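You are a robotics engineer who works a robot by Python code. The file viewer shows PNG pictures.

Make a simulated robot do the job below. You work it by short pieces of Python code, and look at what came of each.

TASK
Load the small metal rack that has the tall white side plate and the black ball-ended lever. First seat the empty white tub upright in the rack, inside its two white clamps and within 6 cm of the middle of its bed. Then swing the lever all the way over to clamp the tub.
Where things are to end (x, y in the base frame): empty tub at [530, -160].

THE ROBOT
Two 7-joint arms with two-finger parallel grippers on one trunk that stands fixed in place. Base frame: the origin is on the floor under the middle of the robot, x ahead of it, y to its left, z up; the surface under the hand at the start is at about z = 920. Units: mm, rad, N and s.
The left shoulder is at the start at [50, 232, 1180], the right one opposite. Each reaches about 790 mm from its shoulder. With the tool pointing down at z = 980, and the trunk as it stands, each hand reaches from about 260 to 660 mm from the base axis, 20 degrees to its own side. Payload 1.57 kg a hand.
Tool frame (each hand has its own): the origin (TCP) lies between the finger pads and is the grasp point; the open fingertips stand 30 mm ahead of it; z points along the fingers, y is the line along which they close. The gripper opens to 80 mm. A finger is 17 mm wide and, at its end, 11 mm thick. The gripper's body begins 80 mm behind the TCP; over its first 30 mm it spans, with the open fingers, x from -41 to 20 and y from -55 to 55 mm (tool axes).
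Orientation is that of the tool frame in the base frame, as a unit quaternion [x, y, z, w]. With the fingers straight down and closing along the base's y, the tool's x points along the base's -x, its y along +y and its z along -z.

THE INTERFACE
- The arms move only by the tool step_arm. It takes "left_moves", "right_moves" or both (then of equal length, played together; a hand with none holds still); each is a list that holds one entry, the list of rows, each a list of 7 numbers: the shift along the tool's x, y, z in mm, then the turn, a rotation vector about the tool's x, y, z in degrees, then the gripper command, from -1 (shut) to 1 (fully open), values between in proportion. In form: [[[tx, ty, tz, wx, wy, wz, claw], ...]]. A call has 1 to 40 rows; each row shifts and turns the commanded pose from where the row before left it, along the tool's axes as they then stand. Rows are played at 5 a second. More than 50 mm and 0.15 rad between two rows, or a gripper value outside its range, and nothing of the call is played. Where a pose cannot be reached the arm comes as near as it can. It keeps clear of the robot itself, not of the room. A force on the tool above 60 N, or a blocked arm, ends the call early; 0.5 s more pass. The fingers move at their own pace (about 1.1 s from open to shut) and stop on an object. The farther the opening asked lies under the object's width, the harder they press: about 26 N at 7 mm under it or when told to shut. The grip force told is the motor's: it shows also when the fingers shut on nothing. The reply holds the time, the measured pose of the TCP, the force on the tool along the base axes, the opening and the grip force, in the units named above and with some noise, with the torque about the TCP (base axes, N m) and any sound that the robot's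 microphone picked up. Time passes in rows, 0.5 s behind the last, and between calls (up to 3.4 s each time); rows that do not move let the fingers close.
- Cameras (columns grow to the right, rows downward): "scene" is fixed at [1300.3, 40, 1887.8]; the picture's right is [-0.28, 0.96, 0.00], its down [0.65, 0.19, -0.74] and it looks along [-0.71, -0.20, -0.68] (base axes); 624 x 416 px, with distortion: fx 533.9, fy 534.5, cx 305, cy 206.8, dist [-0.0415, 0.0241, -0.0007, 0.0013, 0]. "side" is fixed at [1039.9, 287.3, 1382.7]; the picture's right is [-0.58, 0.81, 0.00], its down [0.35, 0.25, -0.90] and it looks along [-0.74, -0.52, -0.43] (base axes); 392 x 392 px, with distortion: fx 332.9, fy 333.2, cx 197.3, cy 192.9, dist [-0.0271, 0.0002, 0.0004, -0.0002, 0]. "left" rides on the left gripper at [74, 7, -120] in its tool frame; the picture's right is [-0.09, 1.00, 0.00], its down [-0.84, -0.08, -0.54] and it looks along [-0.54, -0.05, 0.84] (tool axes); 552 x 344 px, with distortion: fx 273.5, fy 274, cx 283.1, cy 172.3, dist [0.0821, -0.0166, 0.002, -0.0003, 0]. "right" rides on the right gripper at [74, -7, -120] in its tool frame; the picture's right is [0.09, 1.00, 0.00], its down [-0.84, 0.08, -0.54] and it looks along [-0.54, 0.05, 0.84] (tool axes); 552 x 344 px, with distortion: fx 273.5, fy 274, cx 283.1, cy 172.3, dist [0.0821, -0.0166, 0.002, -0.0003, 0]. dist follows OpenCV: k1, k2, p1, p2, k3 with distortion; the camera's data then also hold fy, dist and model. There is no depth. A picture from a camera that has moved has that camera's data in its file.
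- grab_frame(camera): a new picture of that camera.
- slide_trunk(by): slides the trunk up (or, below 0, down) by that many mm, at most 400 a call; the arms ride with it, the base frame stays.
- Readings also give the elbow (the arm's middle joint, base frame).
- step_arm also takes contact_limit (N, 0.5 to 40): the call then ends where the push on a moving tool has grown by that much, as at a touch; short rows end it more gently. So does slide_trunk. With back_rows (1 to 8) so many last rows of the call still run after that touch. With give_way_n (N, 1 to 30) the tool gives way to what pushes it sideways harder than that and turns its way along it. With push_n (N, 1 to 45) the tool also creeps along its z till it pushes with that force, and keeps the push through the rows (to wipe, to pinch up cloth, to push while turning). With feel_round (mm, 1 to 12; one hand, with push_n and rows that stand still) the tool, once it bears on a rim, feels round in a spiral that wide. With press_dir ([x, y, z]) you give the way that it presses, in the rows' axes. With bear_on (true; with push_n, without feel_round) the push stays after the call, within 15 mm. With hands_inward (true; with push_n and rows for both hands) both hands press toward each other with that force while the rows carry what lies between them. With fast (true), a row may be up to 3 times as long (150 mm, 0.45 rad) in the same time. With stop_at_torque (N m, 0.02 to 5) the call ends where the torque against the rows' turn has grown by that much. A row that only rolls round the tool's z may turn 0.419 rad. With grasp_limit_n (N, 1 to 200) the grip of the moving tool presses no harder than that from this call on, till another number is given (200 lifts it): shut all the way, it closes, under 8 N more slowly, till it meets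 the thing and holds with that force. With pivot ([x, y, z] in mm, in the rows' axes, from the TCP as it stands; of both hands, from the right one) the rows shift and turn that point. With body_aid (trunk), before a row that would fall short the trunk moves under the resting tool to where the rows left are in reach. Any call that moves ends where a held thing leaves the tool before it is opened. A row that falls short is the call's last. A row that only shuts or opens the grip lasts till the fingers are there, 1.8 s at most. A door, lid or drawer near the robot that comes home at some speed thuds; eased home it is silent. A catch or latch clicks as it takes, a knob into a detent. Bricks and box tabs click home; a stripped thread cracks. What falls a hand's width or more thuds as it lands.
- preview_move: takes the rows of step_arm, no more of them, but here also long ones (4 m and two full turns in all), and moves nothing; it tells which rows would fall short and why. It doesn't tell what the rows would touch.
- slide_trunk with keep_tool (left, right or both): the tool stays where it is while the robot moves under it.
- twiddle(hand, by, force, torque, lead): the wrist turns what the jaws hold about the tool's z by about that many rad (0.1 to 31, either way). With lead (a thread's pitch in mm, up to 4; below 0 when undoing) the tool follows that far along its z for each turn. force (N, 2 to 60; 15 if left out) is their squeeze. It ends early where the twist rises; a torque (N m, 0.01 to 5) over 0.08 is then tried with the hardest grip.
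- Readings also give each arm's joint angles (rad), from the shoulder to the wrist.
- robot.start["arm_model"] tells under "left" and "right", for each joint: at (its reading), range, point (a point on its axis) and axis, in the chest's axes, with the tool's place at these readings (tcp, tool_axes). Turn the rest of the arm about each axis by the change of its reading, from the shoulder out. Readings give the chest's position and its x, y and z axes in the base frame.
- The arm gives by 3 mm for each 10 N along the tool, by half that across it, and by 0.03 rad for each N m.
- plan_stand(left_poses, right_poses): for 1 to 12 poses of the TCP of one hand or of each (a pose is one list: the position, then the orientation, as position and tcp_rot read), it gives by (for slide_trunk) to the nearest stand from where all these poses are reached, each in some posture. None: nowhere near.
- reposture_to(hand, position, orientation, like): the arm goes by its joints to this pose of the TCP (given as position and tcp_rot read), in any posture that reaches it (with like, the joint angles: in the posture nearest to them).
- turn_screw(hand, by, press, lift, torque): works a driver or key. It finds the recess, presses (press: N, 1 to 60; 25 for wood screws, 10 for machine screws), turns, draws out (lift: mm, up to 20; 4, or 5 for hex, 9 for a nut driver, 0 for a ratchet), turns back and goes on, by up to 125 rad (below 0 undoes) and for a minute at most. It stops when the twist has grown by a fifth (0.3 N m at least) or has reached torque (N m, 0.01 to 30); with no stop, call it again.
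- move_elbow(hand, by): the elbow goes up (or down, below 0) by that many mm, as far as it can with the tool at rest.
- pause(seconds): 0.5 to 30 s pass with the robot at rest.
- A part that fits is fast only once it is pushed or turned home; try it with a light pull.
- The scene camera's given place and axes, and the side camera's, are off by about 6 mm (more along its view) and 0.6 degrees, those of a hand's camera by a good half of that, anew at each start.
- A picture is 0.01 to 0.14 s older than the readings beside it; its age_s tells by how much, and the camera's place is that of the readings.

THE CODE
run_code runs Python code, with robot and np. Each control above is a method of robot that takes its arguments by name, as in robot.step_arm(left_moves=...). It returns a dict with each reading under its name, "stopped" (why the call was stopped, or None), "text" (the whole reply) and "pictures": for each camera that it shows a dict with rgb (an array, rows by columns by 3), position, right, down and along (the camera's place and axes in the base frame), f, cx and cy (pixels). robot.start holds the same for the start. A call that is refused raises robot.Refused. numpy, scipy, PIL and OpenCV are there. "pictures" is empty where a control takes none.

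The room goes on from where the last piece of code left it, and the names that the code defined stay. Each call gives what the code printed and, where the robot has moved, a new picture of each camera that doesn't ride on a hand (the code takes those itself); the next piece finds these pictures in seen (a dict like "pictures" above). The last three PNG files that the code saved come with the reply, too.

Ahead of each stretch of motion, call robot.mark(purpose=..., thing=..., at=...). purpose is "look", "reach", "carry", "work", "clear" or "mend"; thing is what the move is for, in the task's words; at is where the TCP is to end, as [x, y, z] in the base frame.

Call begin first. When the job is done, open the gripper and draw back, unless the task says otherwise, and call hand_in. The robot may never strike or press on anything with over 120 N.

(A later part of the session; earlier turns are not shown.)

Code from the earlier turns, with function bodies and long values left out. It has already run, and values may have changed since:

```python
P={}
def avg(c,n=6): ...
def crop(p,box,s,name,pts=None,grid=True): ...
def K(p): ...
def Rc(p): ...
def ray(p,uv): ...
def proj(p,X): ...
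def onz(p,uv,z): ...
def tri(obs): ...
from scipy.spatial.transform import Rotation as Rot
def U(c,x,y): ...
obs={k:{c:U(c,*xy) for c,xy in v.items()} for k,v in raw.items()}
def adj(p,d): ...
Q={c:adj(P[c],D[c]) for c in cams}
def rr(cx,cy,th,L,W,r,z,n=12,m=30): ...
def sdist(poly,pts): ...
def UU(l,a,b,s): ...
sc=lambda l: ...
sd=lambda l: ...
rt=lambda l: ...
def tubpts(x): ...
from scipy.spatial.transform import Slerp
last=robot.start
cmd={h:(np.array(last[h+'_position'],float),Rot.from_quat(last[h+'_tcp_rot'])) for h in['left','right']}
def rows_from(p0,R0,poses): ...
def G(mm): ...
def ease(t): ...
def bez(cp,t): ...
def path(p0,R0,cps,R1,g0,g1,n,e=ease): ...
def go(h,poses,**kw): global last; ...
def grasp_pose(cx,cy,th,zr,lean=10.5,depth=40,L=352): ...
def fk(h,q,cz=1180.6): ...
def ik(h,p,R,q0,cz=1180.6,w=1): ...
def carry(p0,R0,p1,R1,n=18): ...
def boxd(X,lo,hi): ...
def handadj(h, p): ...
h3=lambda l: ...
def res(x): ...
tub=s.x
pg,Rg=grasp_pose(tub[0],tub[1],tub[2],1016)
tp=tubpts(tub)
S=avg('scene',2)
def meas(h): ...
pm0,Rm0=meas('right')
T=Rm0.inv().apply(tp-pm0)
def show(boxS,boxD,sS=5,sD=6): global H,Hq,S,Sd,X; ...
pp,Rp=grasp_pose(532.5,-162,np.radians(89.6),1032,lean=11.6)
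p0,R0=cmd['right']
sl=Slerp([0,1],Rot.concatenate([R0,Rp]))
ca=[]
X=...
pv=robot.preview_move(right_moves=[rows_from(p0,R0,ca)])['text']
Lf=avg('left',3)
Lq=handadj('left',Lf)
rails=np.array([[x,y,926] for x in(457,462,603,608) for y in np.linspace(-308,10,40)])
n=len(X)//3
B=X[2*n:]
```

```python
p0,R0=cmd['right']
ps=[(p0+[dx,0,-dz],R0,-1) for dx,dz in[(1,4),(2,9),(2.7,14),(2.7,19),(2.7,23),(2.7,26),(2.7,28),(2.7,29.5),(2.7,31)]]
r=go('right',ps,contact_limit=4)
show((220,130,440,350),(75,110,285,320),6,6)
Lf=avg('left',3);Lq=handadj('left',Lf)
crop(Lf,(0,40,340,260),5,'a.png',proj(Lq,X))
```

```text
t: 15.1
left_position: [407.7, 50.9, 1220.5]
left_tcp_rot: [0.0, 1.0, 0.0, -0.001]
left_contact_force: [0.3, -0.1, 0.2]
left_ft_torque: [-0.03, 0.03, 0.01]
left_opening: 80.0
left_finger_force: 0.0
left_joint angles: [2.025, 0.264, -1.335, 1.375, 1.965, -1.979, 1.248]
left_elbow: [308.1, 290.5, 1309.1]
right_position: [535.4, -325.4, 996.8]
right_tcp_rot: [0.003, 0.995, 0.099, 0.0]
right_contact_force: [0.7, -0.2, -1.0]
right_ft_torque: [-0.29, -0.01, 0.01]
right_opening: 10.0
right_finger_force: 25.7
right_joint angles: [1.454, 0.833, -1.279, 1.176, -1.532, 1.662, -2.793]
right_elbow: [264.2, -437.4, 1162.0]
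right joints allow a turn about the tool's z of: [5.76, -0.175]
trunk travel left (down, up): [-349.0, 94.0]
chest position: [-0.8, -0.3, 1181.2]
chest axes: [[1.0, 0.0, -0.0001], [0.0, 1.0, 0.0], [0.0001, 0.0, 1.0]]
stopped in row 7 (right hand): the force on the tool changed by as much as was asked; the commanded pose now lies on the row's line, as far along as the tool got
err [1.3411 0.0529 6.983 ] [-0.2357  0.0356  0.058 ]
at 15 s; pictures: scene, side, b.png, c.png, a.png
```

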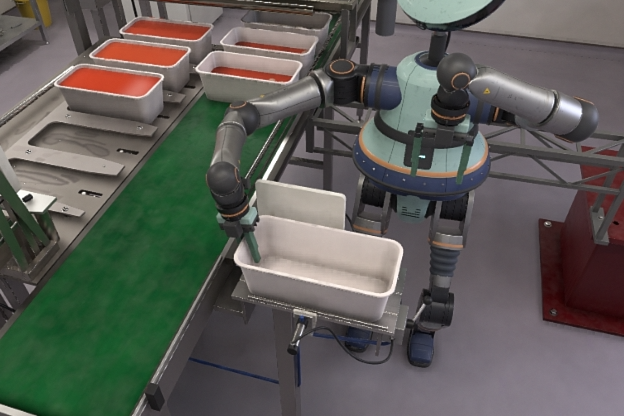

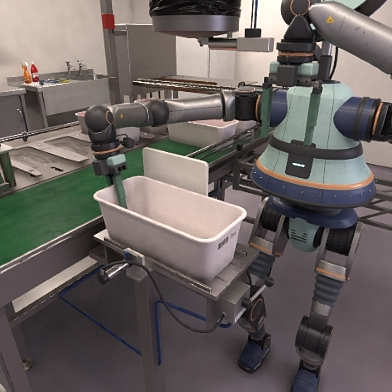

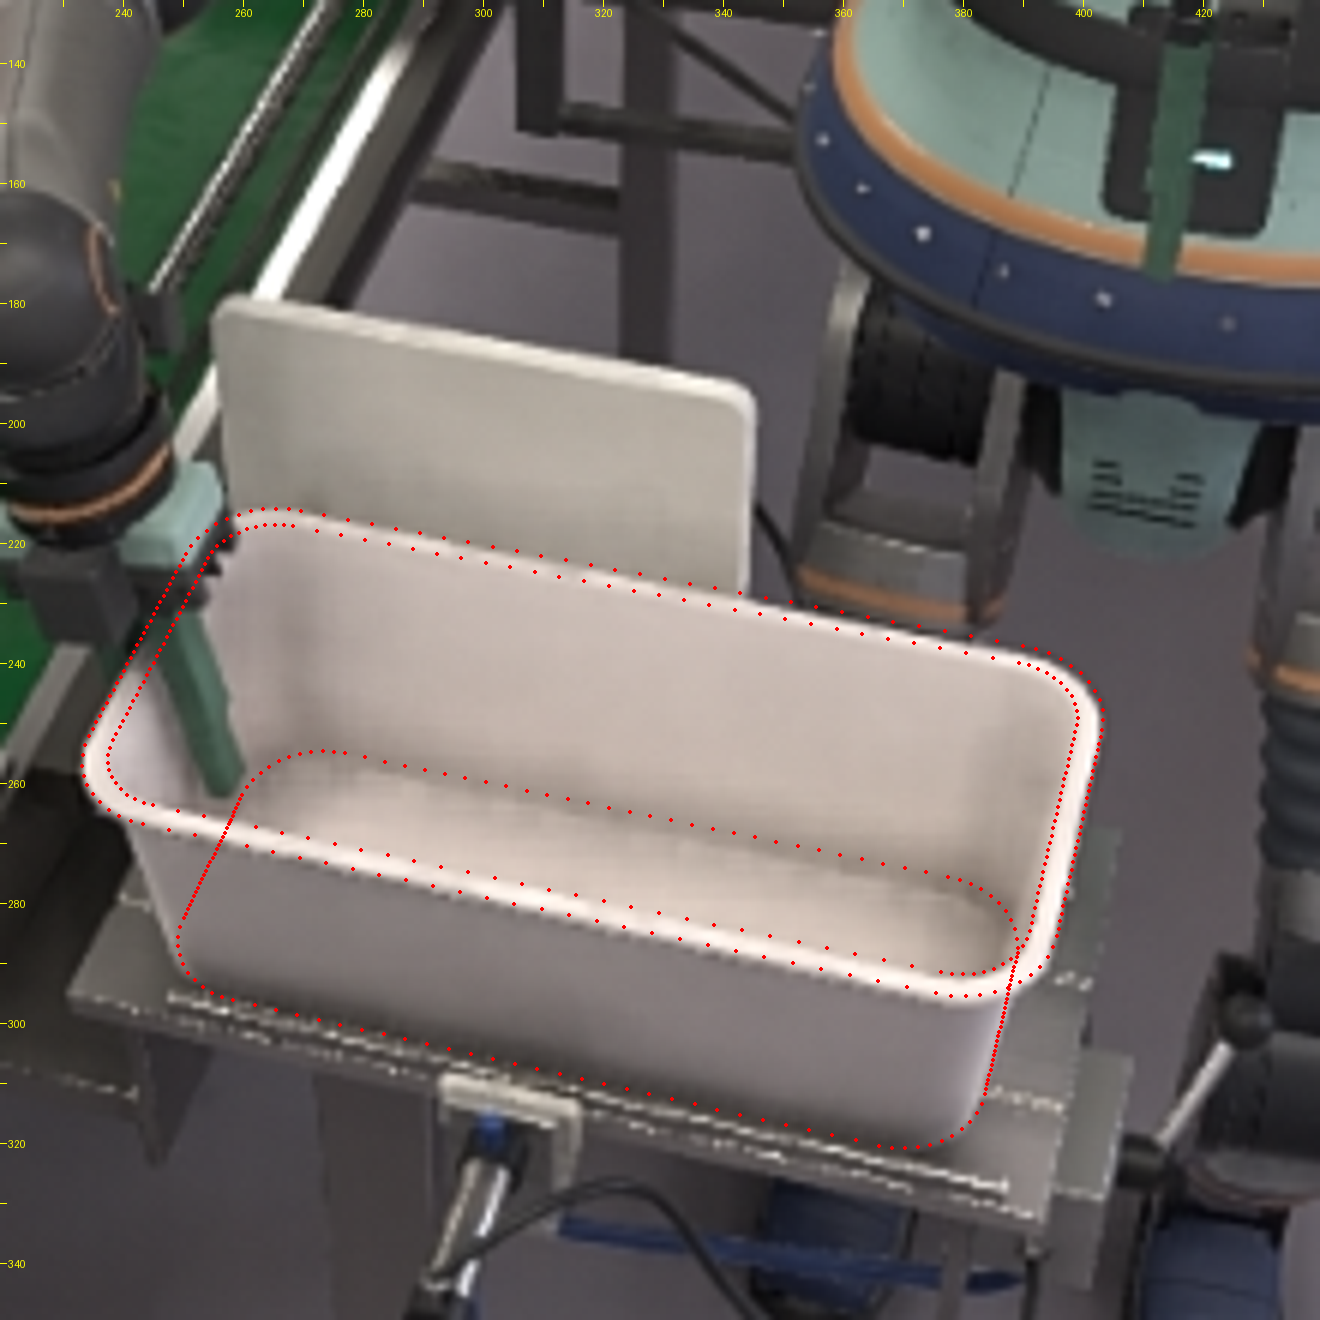

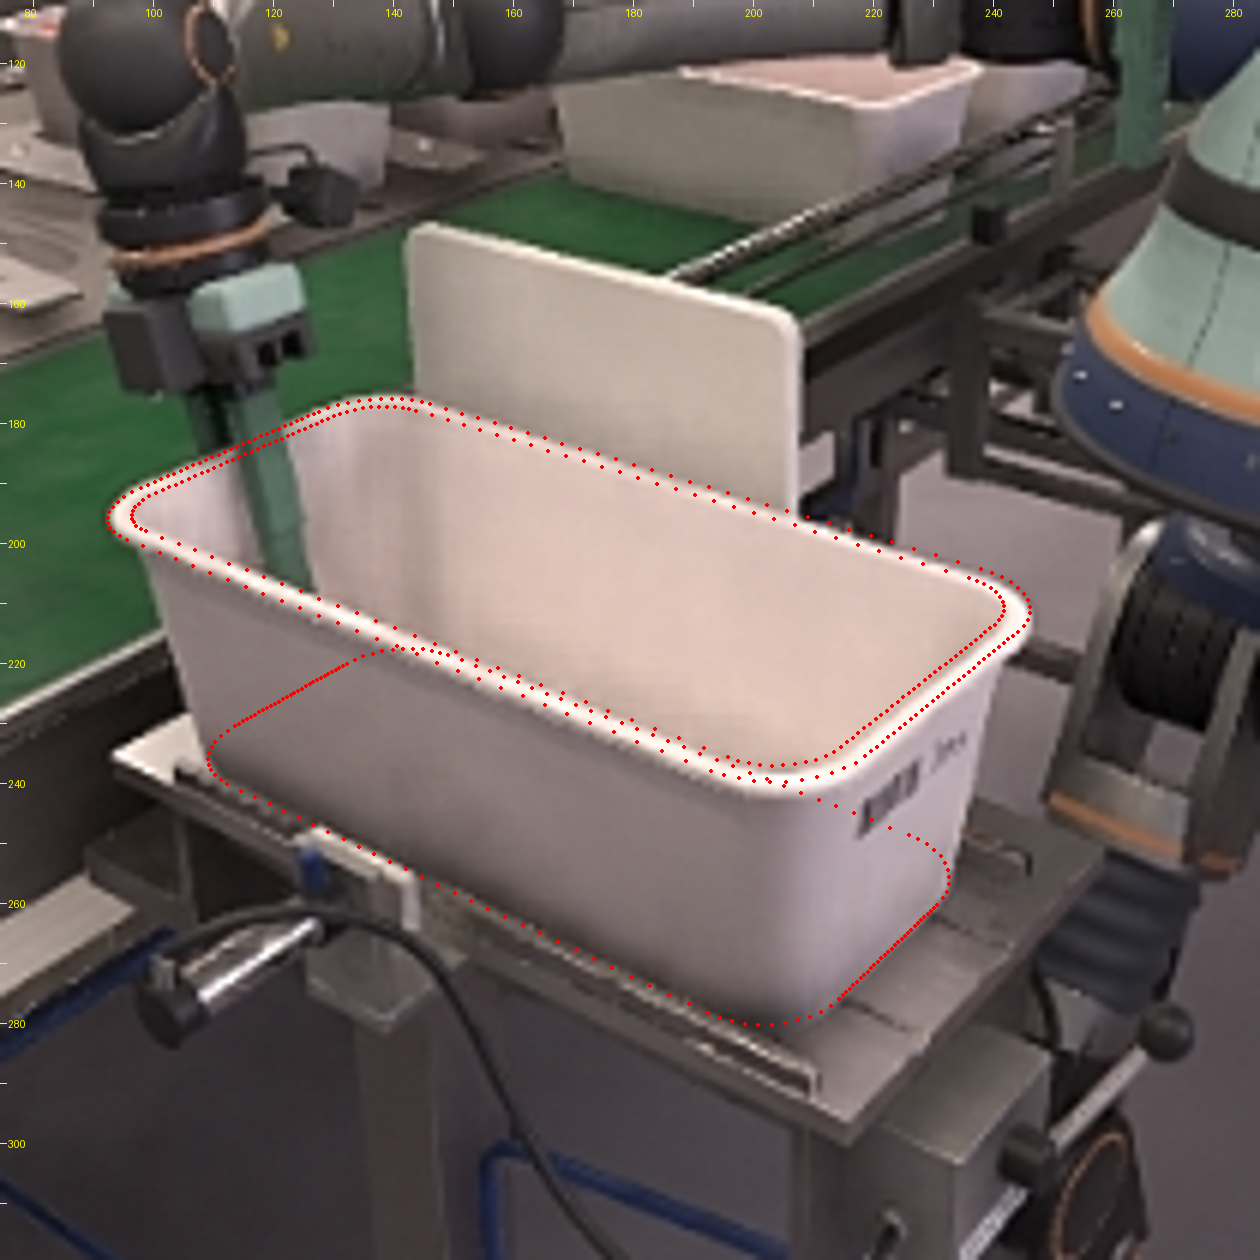

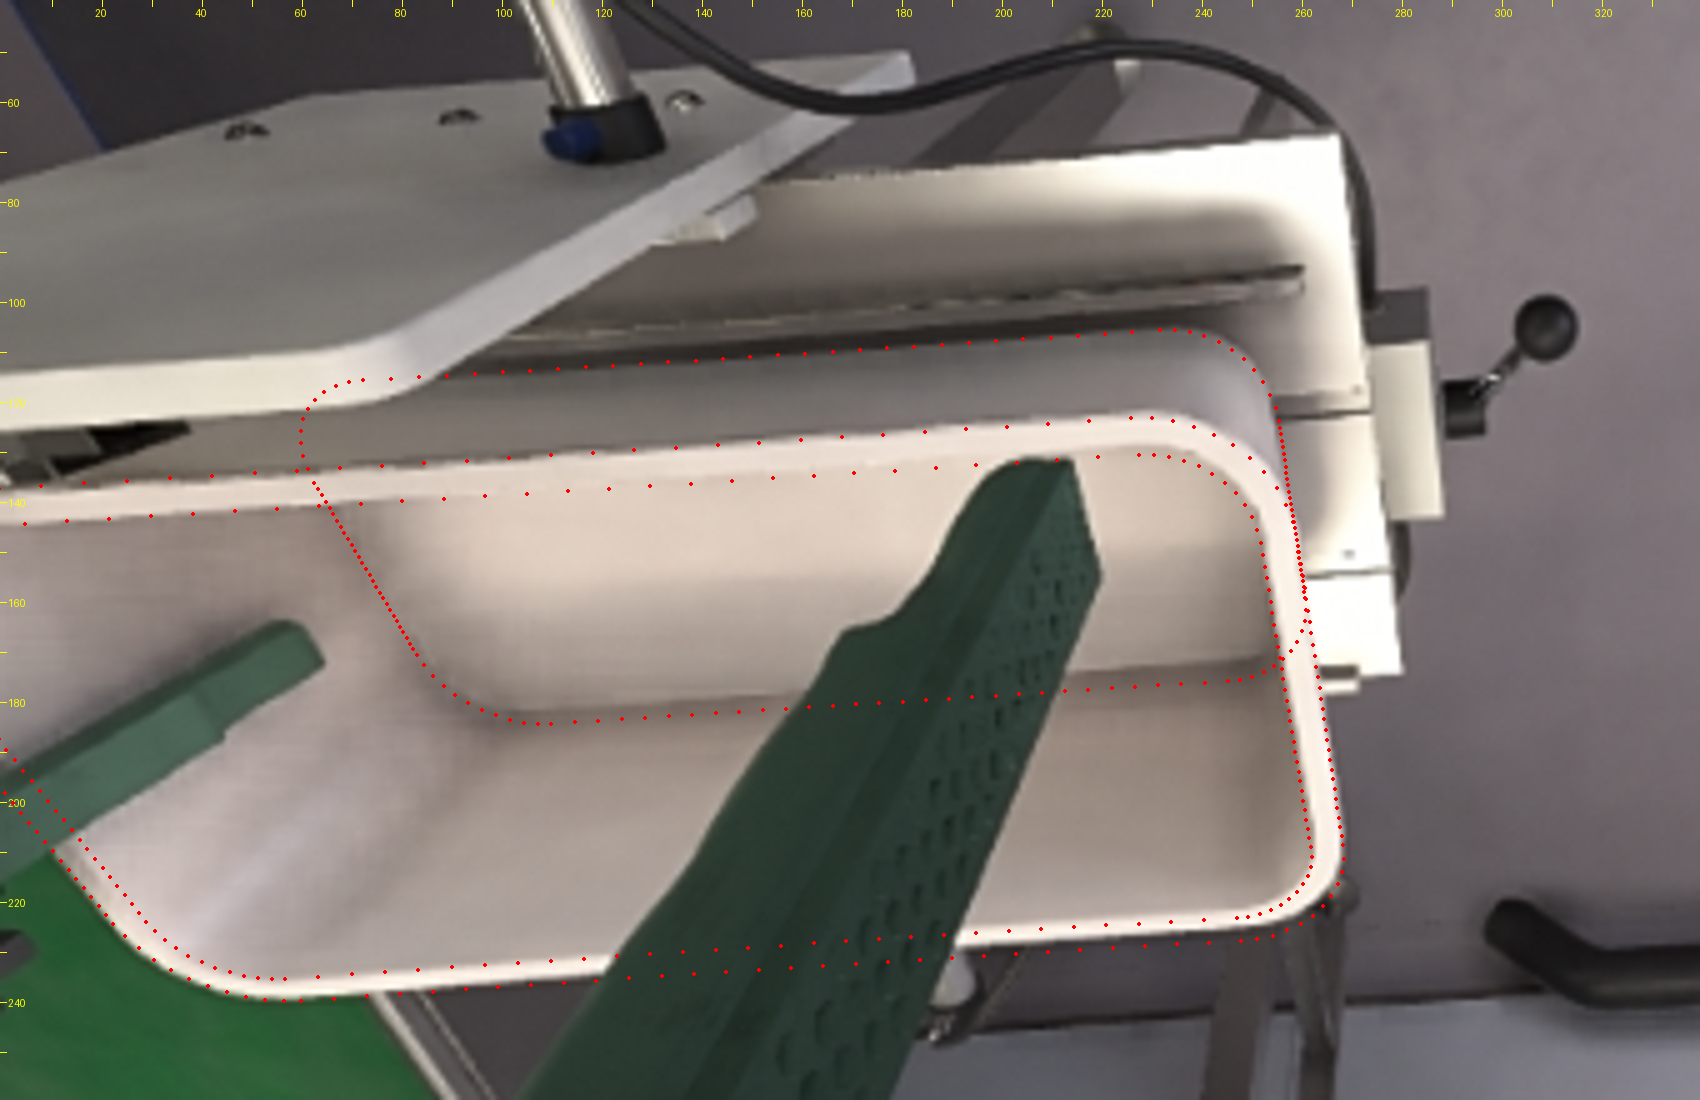

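```python
p0,R0=cmd['right']
R1=Rot.from_rotvec([np.radians(-.3),0,0])*R0
p1=p0+[-.8,0,-1.5]
r=go('right',[(p1,R1,-1)]*3)
crop(P['side'],(85,200,165,250),14,'a.png')
crop(P['left'],(20,115,120,200),11,'b.png')
```

```text
t: 15.7
left_position: [407.5, 50.9, 1220.6]
left_tcp_rot: [0.0, 1.0, 0.0, -0.001]
left_contact_force: [-0.9, -0.3, 0.5]
left_mean force: [0.07, 0.32, -0.61]
left_ft_torque: [-0.01, 0.04, 0.0]
left_opening: 80.0
left_finger_force: 0.0
left_joint angles: [2.025, 0.264, -1.335, 1.375, 1.965, -1.977, 1.248]
left_elbow: [306.9, 288.5, 1311.3]
right_position: [534.7, -324.8, 997.8]
right_tcp_rot: [0.003, 0.995, 0.099, 0.0]
right_contact_force: [-0.2, 0.6, 2.4]
right_mean force: [0.48, -0.62, 1.75]
right_ft_torque: [-0.15, 0.05, 0.0]
right_opening: 10.0
right_finger_force: 25.9
right_joint angles: [1.452, 0.834, -1.279, 1.183, -1.532, 1.66, -2.789]
right_elbow: [260.5, -436.9, 1160.9]
right joints allow a turn about the tool's z of: [5.76, -0.175]
trunk travel left (down, up): [-349.0, 94.0]
chest position: [-1.0, -0.2, 1181.3]
chest axes: [[1.0, 0.0, 0.0001], [0.0, 1.0, -0.0002], [-0.0001, 0.0002, 1.0]]
err [0.1 0.6 2.5] [ 0.3  0.  -0. ]
at 16 s; pictures: scene, side, a.png, b.png
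```

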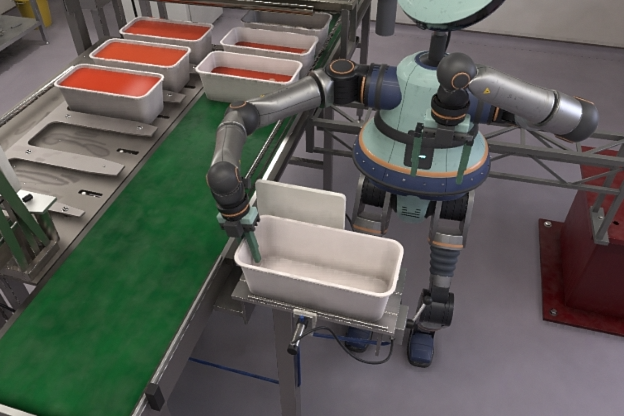

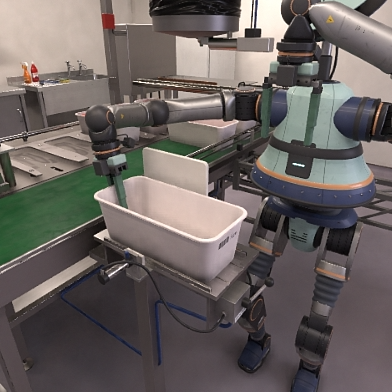

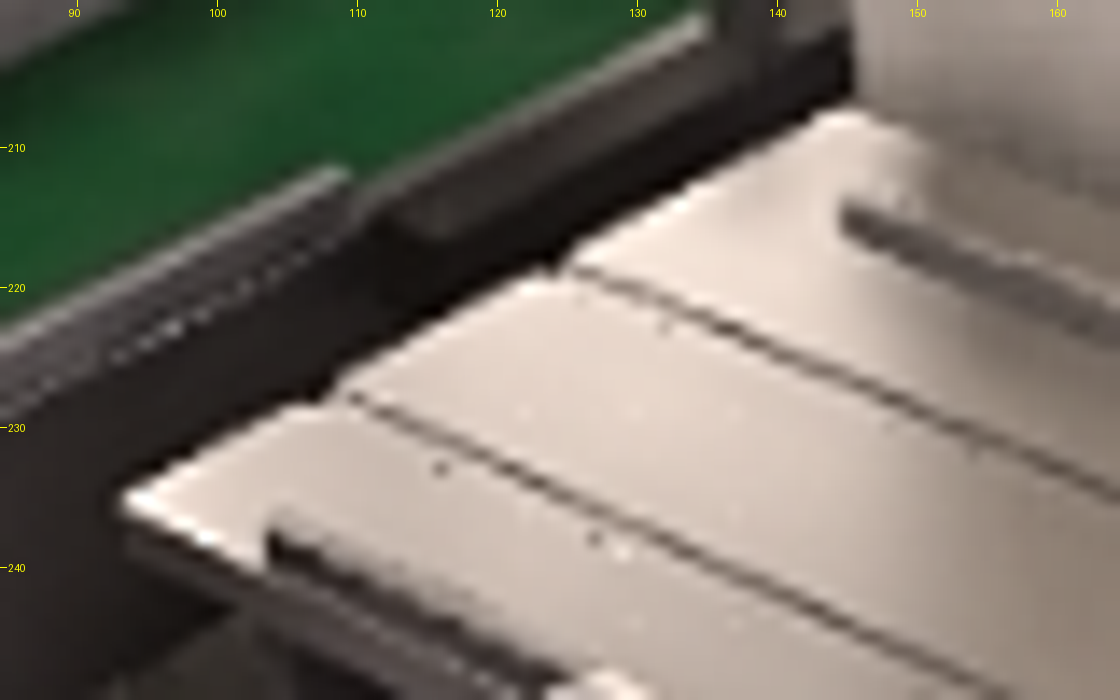

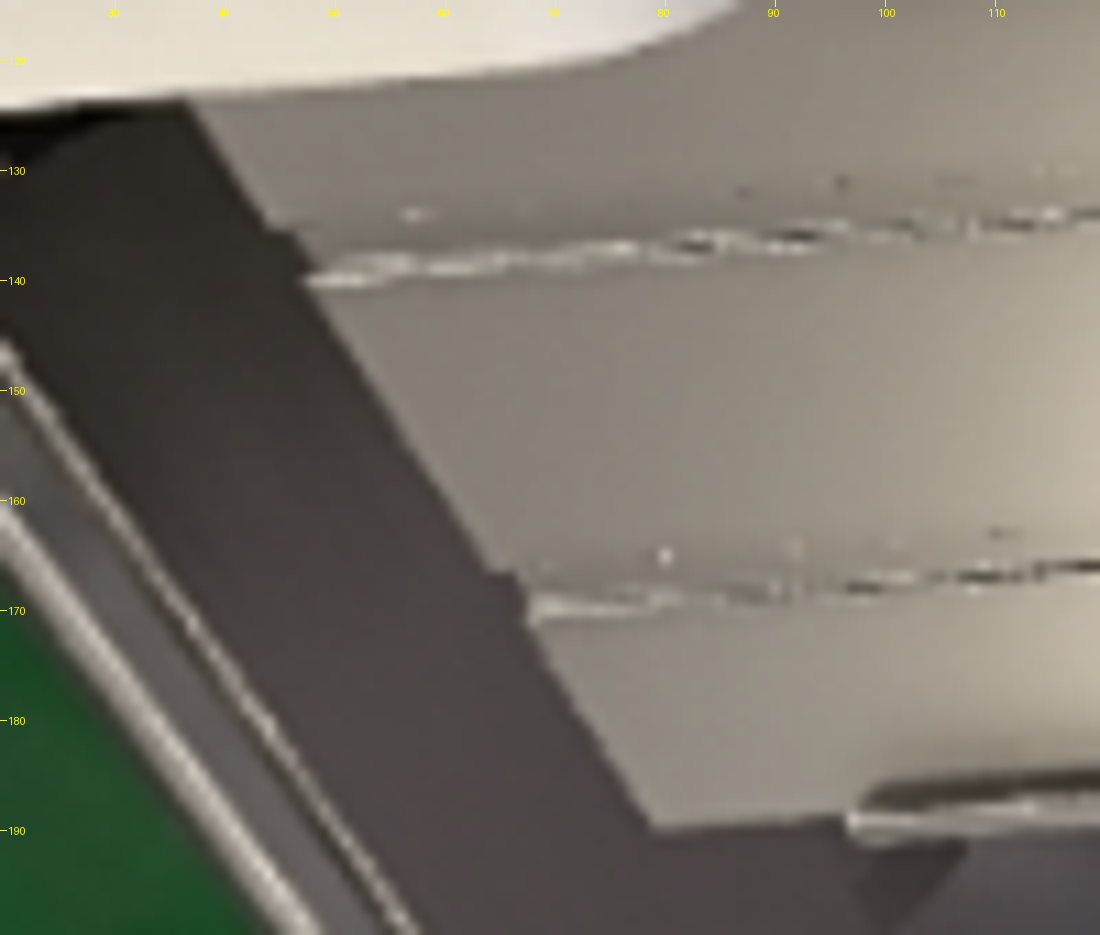

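```python
p0,R0=cmd['right']
p1=p0-R0.apply([0,0,125])+[-12,-8,0]
robot.mark(purpose='clear',thing='empty white tub',at=[float(v) for v in p1])
ps=[(p0,R0,G(44))]+path(p0,R0,[p0-R0.apply([0,0,80]),p1],R0,G(44),1,8)
pv=robot.preview_move(right_moves=[rows_from(p0,R0,ps)])['text'];print(pv)
if 'every row' in pv:
    r=go('right',ps)
    t2=tub.copy();t2[:3]=[535,-161.5,np.pi/2];t2[6]+=20;t2[11]+=20;X=tubpts(t2)
    Lf=avg('left',3);Lq=handadj('left',Lf);crop(Lf,(0,40,340,260),5,'a.png',proj(Lq,X))
    S=avg('scene',3);crop(S,(220,170,440,370),6,'b.png',proj(Q['scene'],X))
    Sd=avg('side',3);crop(Sd,(85,140,285,340),6,'c.png',proj(Q['side'],X))
```

```text
every row is in reach
t: 19.4
left_position: [407.3, 50.7, 1220.7]
left_tcp_rot: [0.0, 1.0, 0.0, -0.001]
left_contact_force: [0.2, -0.5, -0.3]
left_ft_torque: [-0.01, 0.01, 0.01]
left_opening: 80.0
left_finger_force: 0.0
left_joint angles: [2.023, 0.264, -1.337, 1.377, 1.965, -1.977, 1.248]
left_elbow: [306.9, 288.5, 1311.3]
right_position: [521.0, -357.2, 1117.6]
right_tcp_rot: [0.003, 0.995, 0.099, 0.001]
right_contact_force: [0.2, 0.1, -0.1]
right_ft_torque: [-0.01, -0.02, 0.01]
right_opening: 79.4
right_finger_force: 0.0
right_joint angles: [1.714, 0.833, -1.281, 1.063, -1.478, 1.909, -2.84]
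right_elbow: [260.3, -438.6, 1218.1]
right joints allow a turn about the tool's z of: [5.76, -0.175]
trunk travel left (down, up): [-349.0, 94.0]
chest position: [-0.1, 1.0, 1180.3]
chest axes: [[1.0, 0.0, 0.0002], [0.0, 1.0, 0.0], [-0.0002, 0.0, 1.0]]
err [-1.5257  0.1883 -0.3766] [ 0.2997 -0.1141 -0.011 ]
at 19 s; pictures: scene, side, a.png, b.png, c.png
```

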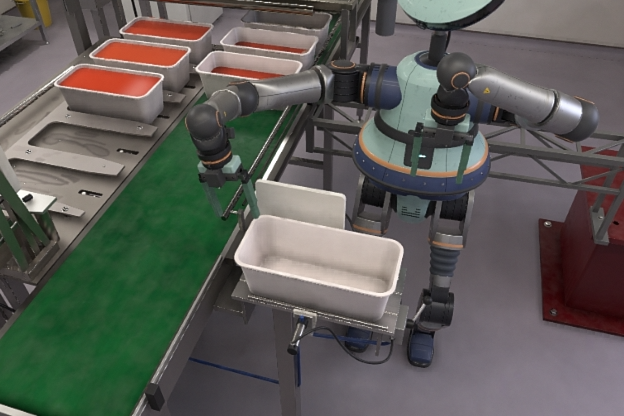

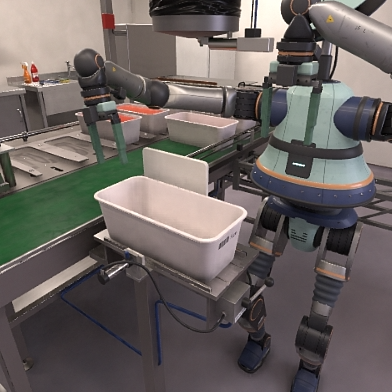

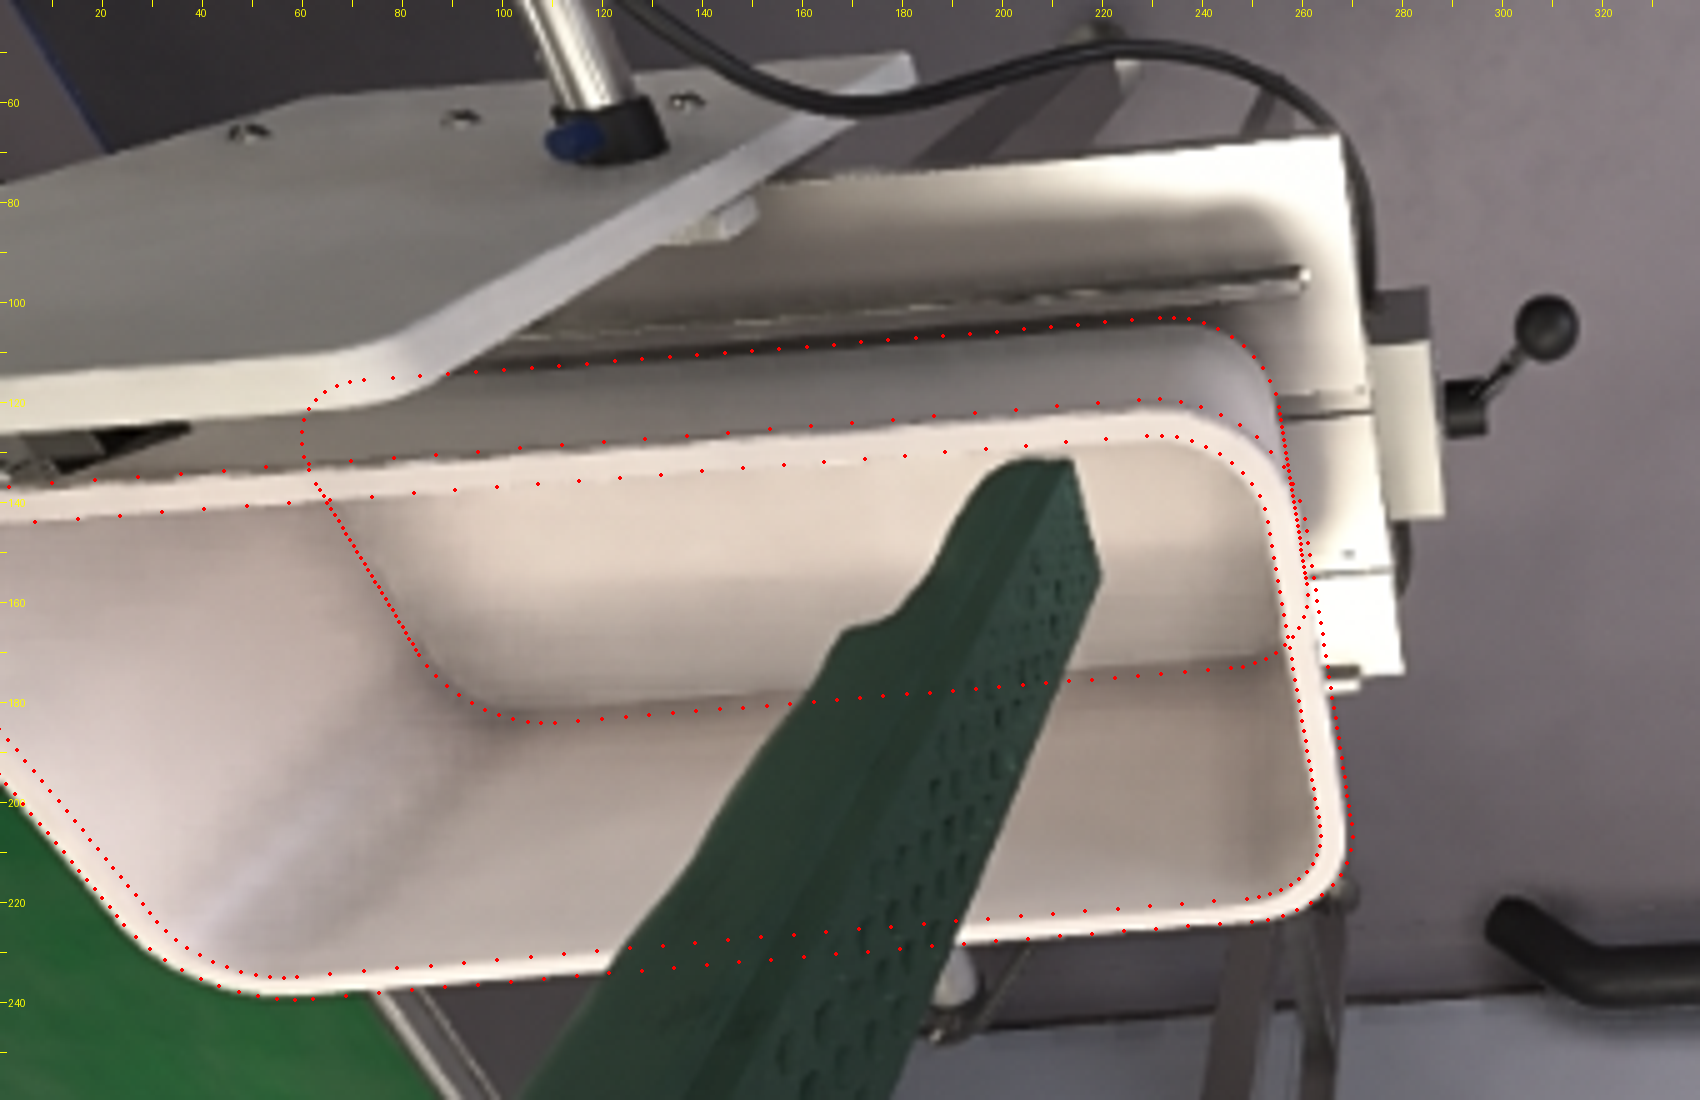

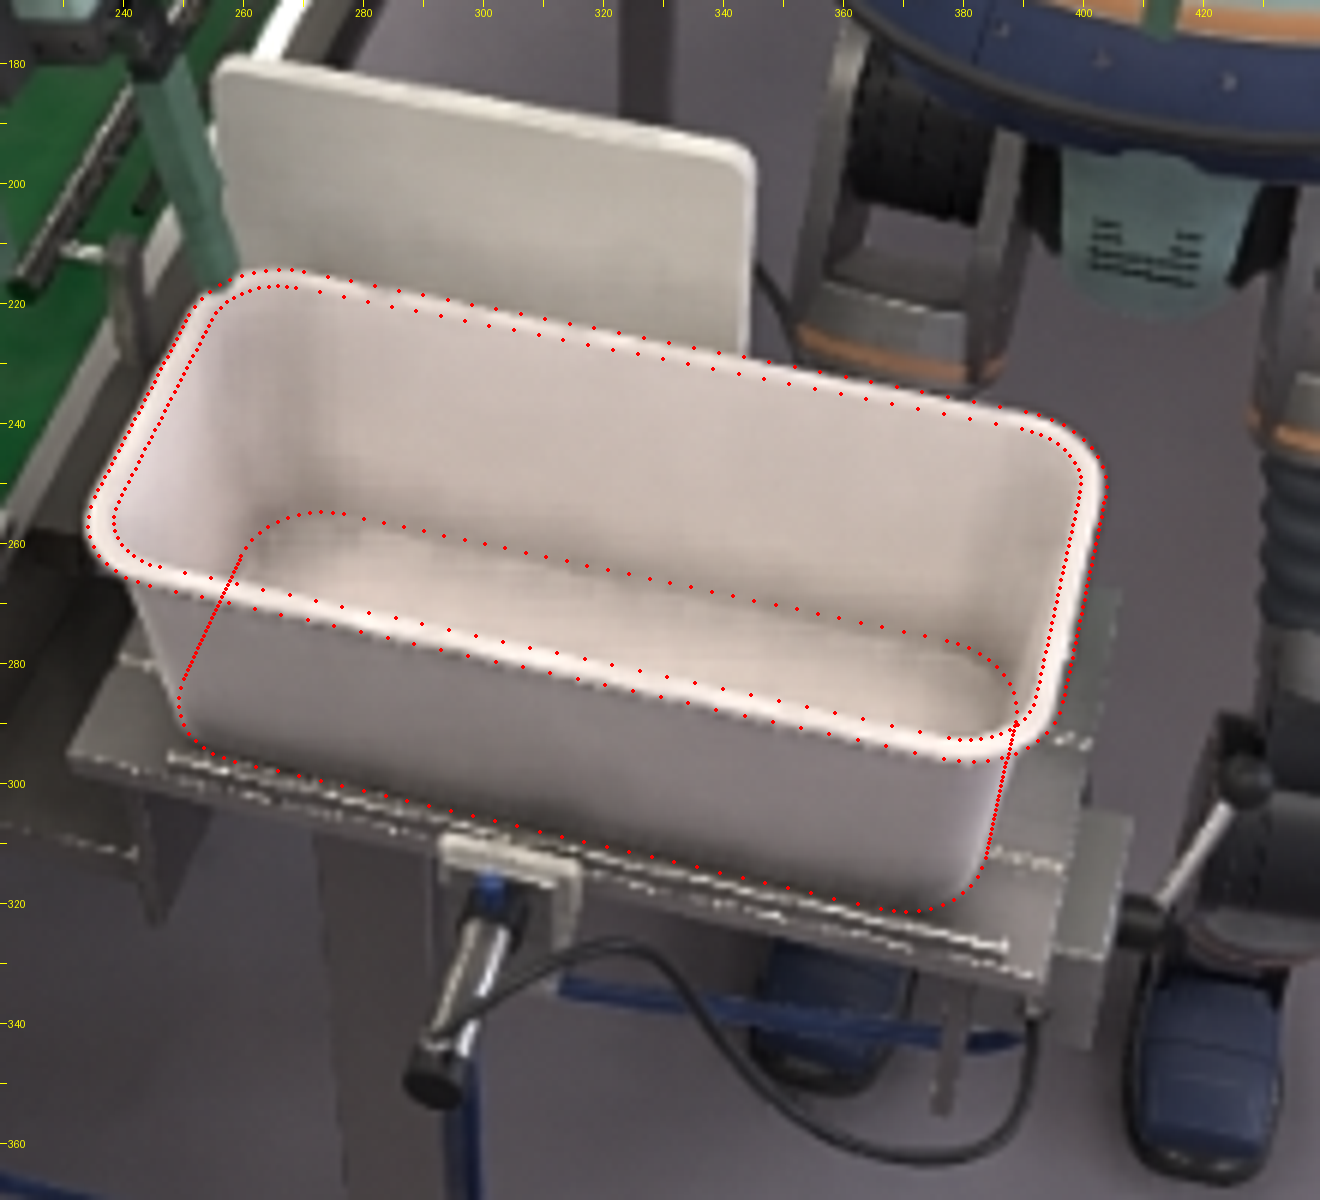

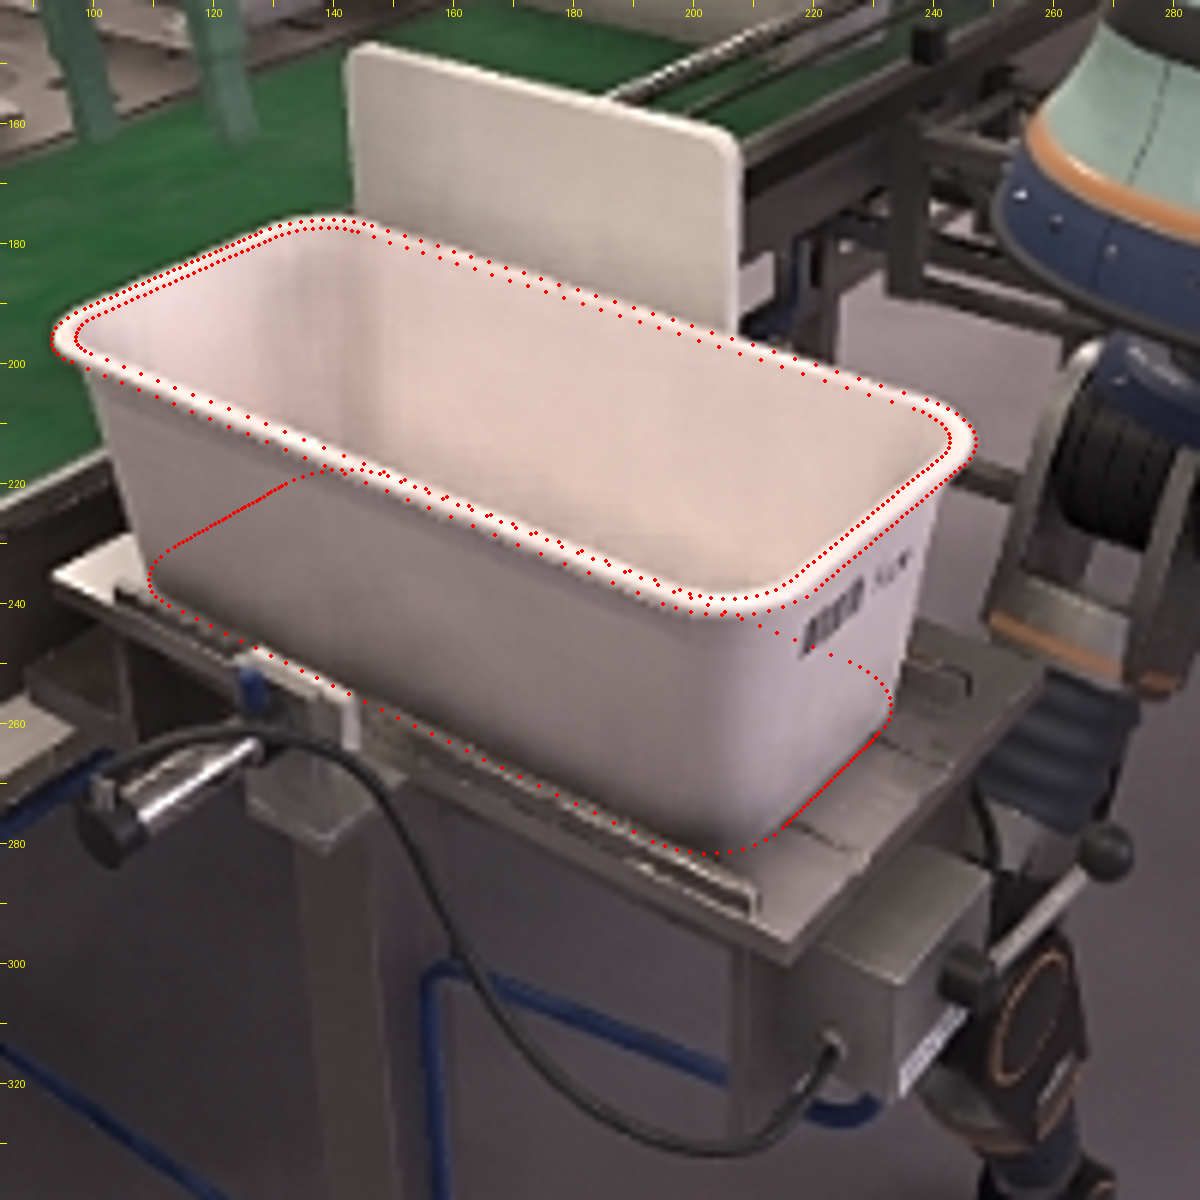

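```python
cmd['left']=meas('left')
ball=np.array([490.4,85,902.]);hub=np.array([534.3,85,858.])
Rl=Rot.from_euler('xy',[-15,-8],degrees=True)*Rot.from_quat([0,1,0,0])
zt=Rl.apply([0,0,1]);print(zt)
pb=ball-zt*16;preb=pb-zt*55
ap=path(*cmd['left'],[[440,115,1110],preb-zt*50,preb],Rl,1,G(46),13)
rad=np.linalg.norm(ball-hub)
arc=[(hub+rad*np.array([np.sin(a),0,np.cos(a)])-zt*16,Rl,-1) for a in np.radians(np.arange(-45,91,15))]
rows=rows_from(*cmd['left'],ap+arc);print(np.linalg.norm(np.array(rows)[:,:3],axis=1).round())
pv=robot.preview_move(left_moves=[rows])['text'];print(pv)
if 'every row' in pv:
    robot.mark(purpose='reach',thing='black ball-ended lever',at=[float(v) for v in pb])
    r=go('left',ap)
    L1=avg('left',3);L1q=handadj('left',L1);crop(L1,(0,0,552,344),3,'a.png',proj(L1q,[ball,[534.3,47,858],[534.3,63,858]]))
```

```text
[ 0.1344 -0.2588 -0.9565]
[ 7. 18. 26. 32. 34. 34. 31. 28. 23. 18. 13.  8.  3. 55. 16. 16. 16. 16. 16. 16. 16. 16. 16.]
every row is in reach
t: 22.3
left_position: [481.6, 102.5, 971.1]
left_tcp_rot: [0.008, 0.989, -0.13, 0.069]
left_contact_force: [0.0, 0.4, 0.9]
left_ft_torque: [-0.01, 0.01, 0.0]
left_opening: 46.1
left_finger_force: 0.1
left_joint angles: [1.623, 0.653, -1.667, 1.714, 1.613, -1.206, 1.042]
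left_elbow: [297.0, 395.4, 1190.6]
right_position: [521.4, -357.0, 1117.6]
right_tcp_rot: [0.003, 0.995, 0.099, 0.001]
right_contact_force: [-0.1, 0.4, 0.7]
right_ft_torque: [0.01, 0.01, -0.01]
right_opening: 79.4
right_finger_force: 0.0
right_joint angles: [1.716, 0.829, -1.281, 1.059, -1.48, 1.913, -2.841]
right_elbow: [259.6, -436.0, 1216.1]
left joints allow a turn about the tool's z of: [4.014, -1.92]
trunk travel left (down, up): [-349.0, 94.0]
chest position: [1.0, -0.6, 1179.4]
chest axes: [[1.0, 0.0, 0.0], [0.0, 1.0, 0.0], [0.0, 0.0, 1.0]]
err [ 0.7446 -0.8762  1.1867] [0.0146 0.0341 0.1245]
at 22 s; pictures: scene, side, a.png
```

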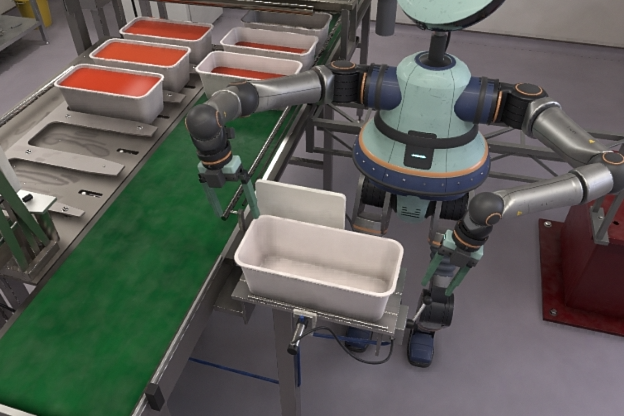

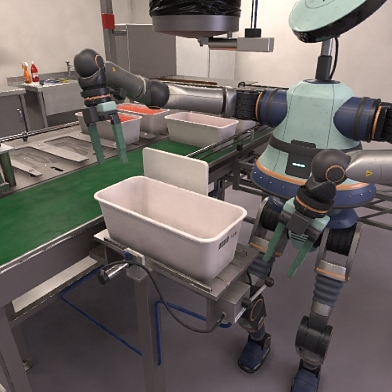

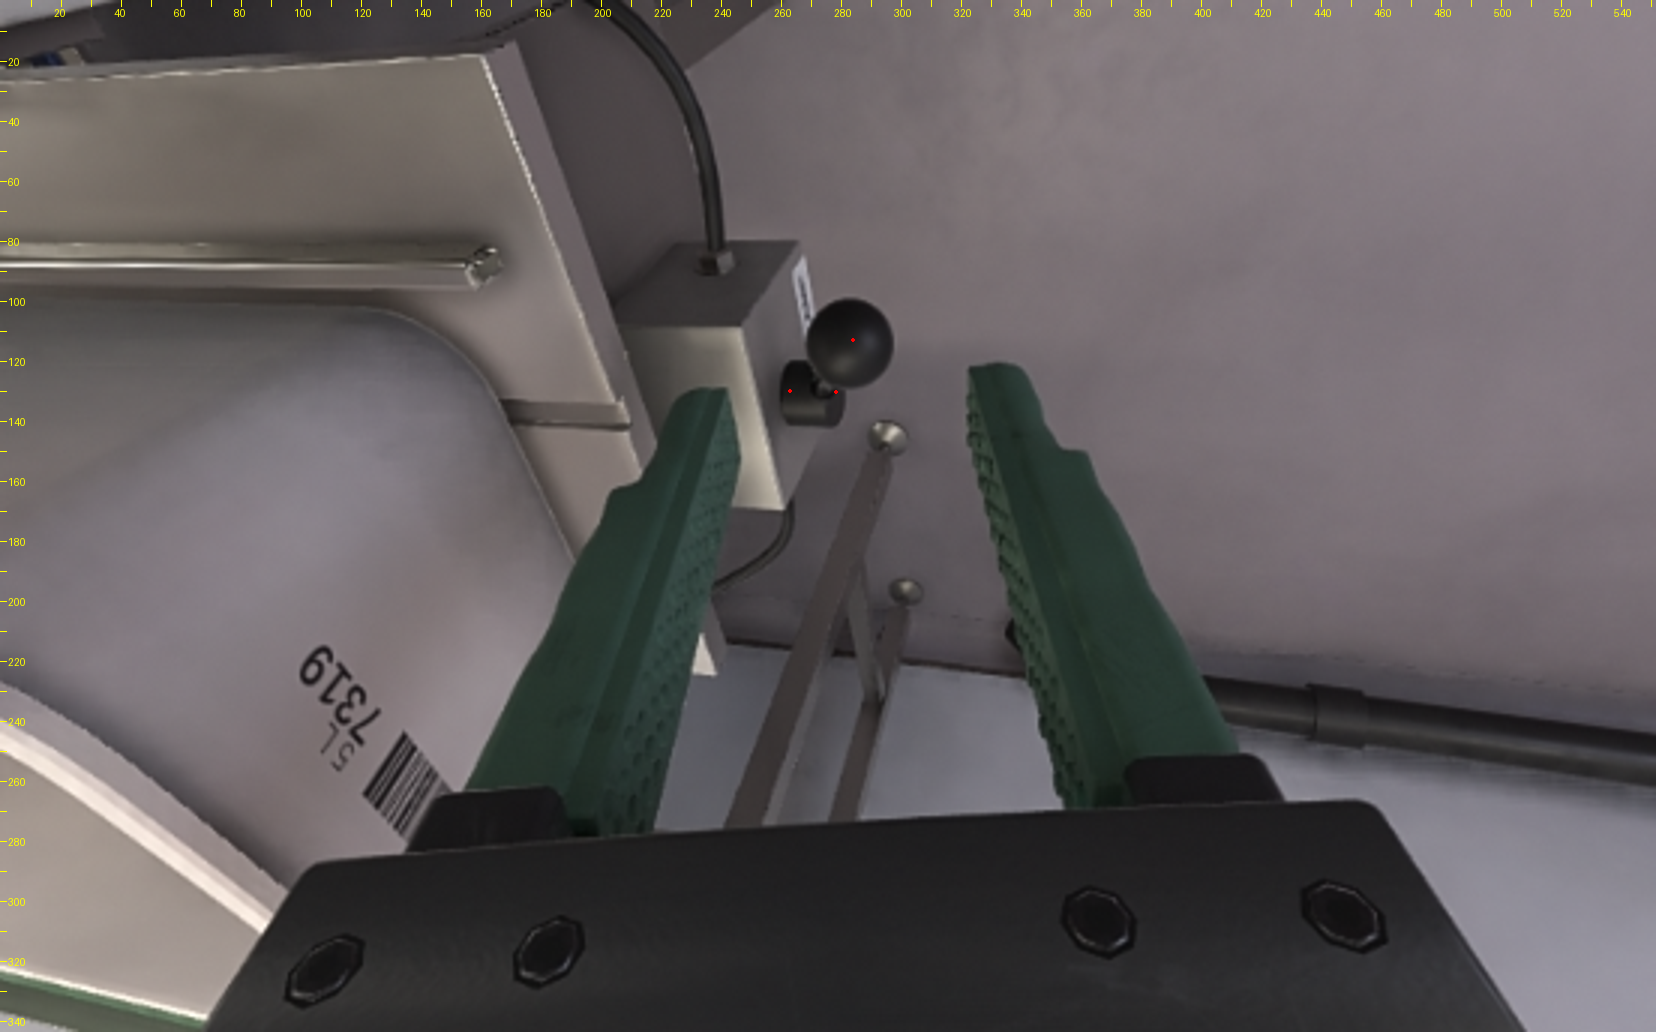

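```python
b,e=tri([(Q[c],uv) for c,uv in obs['ball'].items()]+[(L1q,h3([(850,343)])[0])]*2);print(b,e)
hb,e=tri([(Q[c],uv) for c,uv in obs['hub'].items()]+[(L1q,h3([(813,393)])[0])]*2);print(hb,e)
print('ball dia',88/3/274*np.linalg.norm(b-L1q['position'])*.96)
ball=b+[0,0,1];hub=np.array([hb[0],ball[1],hb[2]+1])
pb=ball-zt*16
r=go('left',path(*cmd['left'],[pb],Rl,G(46),G(38),5)+[(pb,Rl,-1)],grasp_limit_n=18)
L2=avg('left',2);crop(L2,(0,0,552,344),3,'a.png')
crop(avg('side',2),(200,220,320,340),8,'b.png')
```

```text
[490.8  84.7 901.5] [array([-0.2,  0.1]), array([-0.3, -0.3]), array([-0.2,  0.4]), array([0.4, 0.3]), array([ 0.7, -0.9]), array([ 0.7, -0.9])]
[534.6  55.3 857.6] [array([-0.2, -0.4]), array([0. , 0.2]), array([-0.2,  0.6]), array([ 0.4, -0.4]), array([ 0.4, -0.4])]
ball dia 21.144794018927396
t: 24.8
left_position: [489.2, 87.9, 918.7]
left_tcp_rot: [0.008, 0.989, -0.13, 0.069]
left_contact_force: [-0.2, 0.9, -1.0]
left_ft_torque: [0.01, 0.02, 0.0]
left_opening: 21.2
left_finger_force: 17.2
left_joint angles: [1.52, 0.583, -1.714, 1.637, 1.525, -1.108, 1.044]
left_elbow: [304.6, 376.5, 1166.5]
right_position: [521.4, -357.0, 1117.7]
right_tcp_rot: [0.003, 0.995, 0.099, 0.001]
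right_contact_force: [0.6, 0.4, 1.2]
right_ft_torque: [-0.03, 0.02, 0.03]
right_opening: 79.4
right_finger_force: 0.0
right_joint angles: [1.709, 0.833, -1.281, 1.066, -1.48, 1.906, -2.84]
right_elbow: [257.4, -436.9, 1217.9]
left joints allow a turn about the tool's z of: [4.014, -1.92]
trunk travel left (down, up): [-349.0, 94.0]
chest position: [-0.3, -0.2, 1184.2]
chest axes: [[1.0, 0.0, 0.0], [0.0, 1.0, 0.0], [0.0, 0.0, 1.0]]
err [ 0.5509 -0.9411  0.8956] [0.0146 0.0341 0.1245]
at 25 s; pictures: scene, side, a.png, b.png
```

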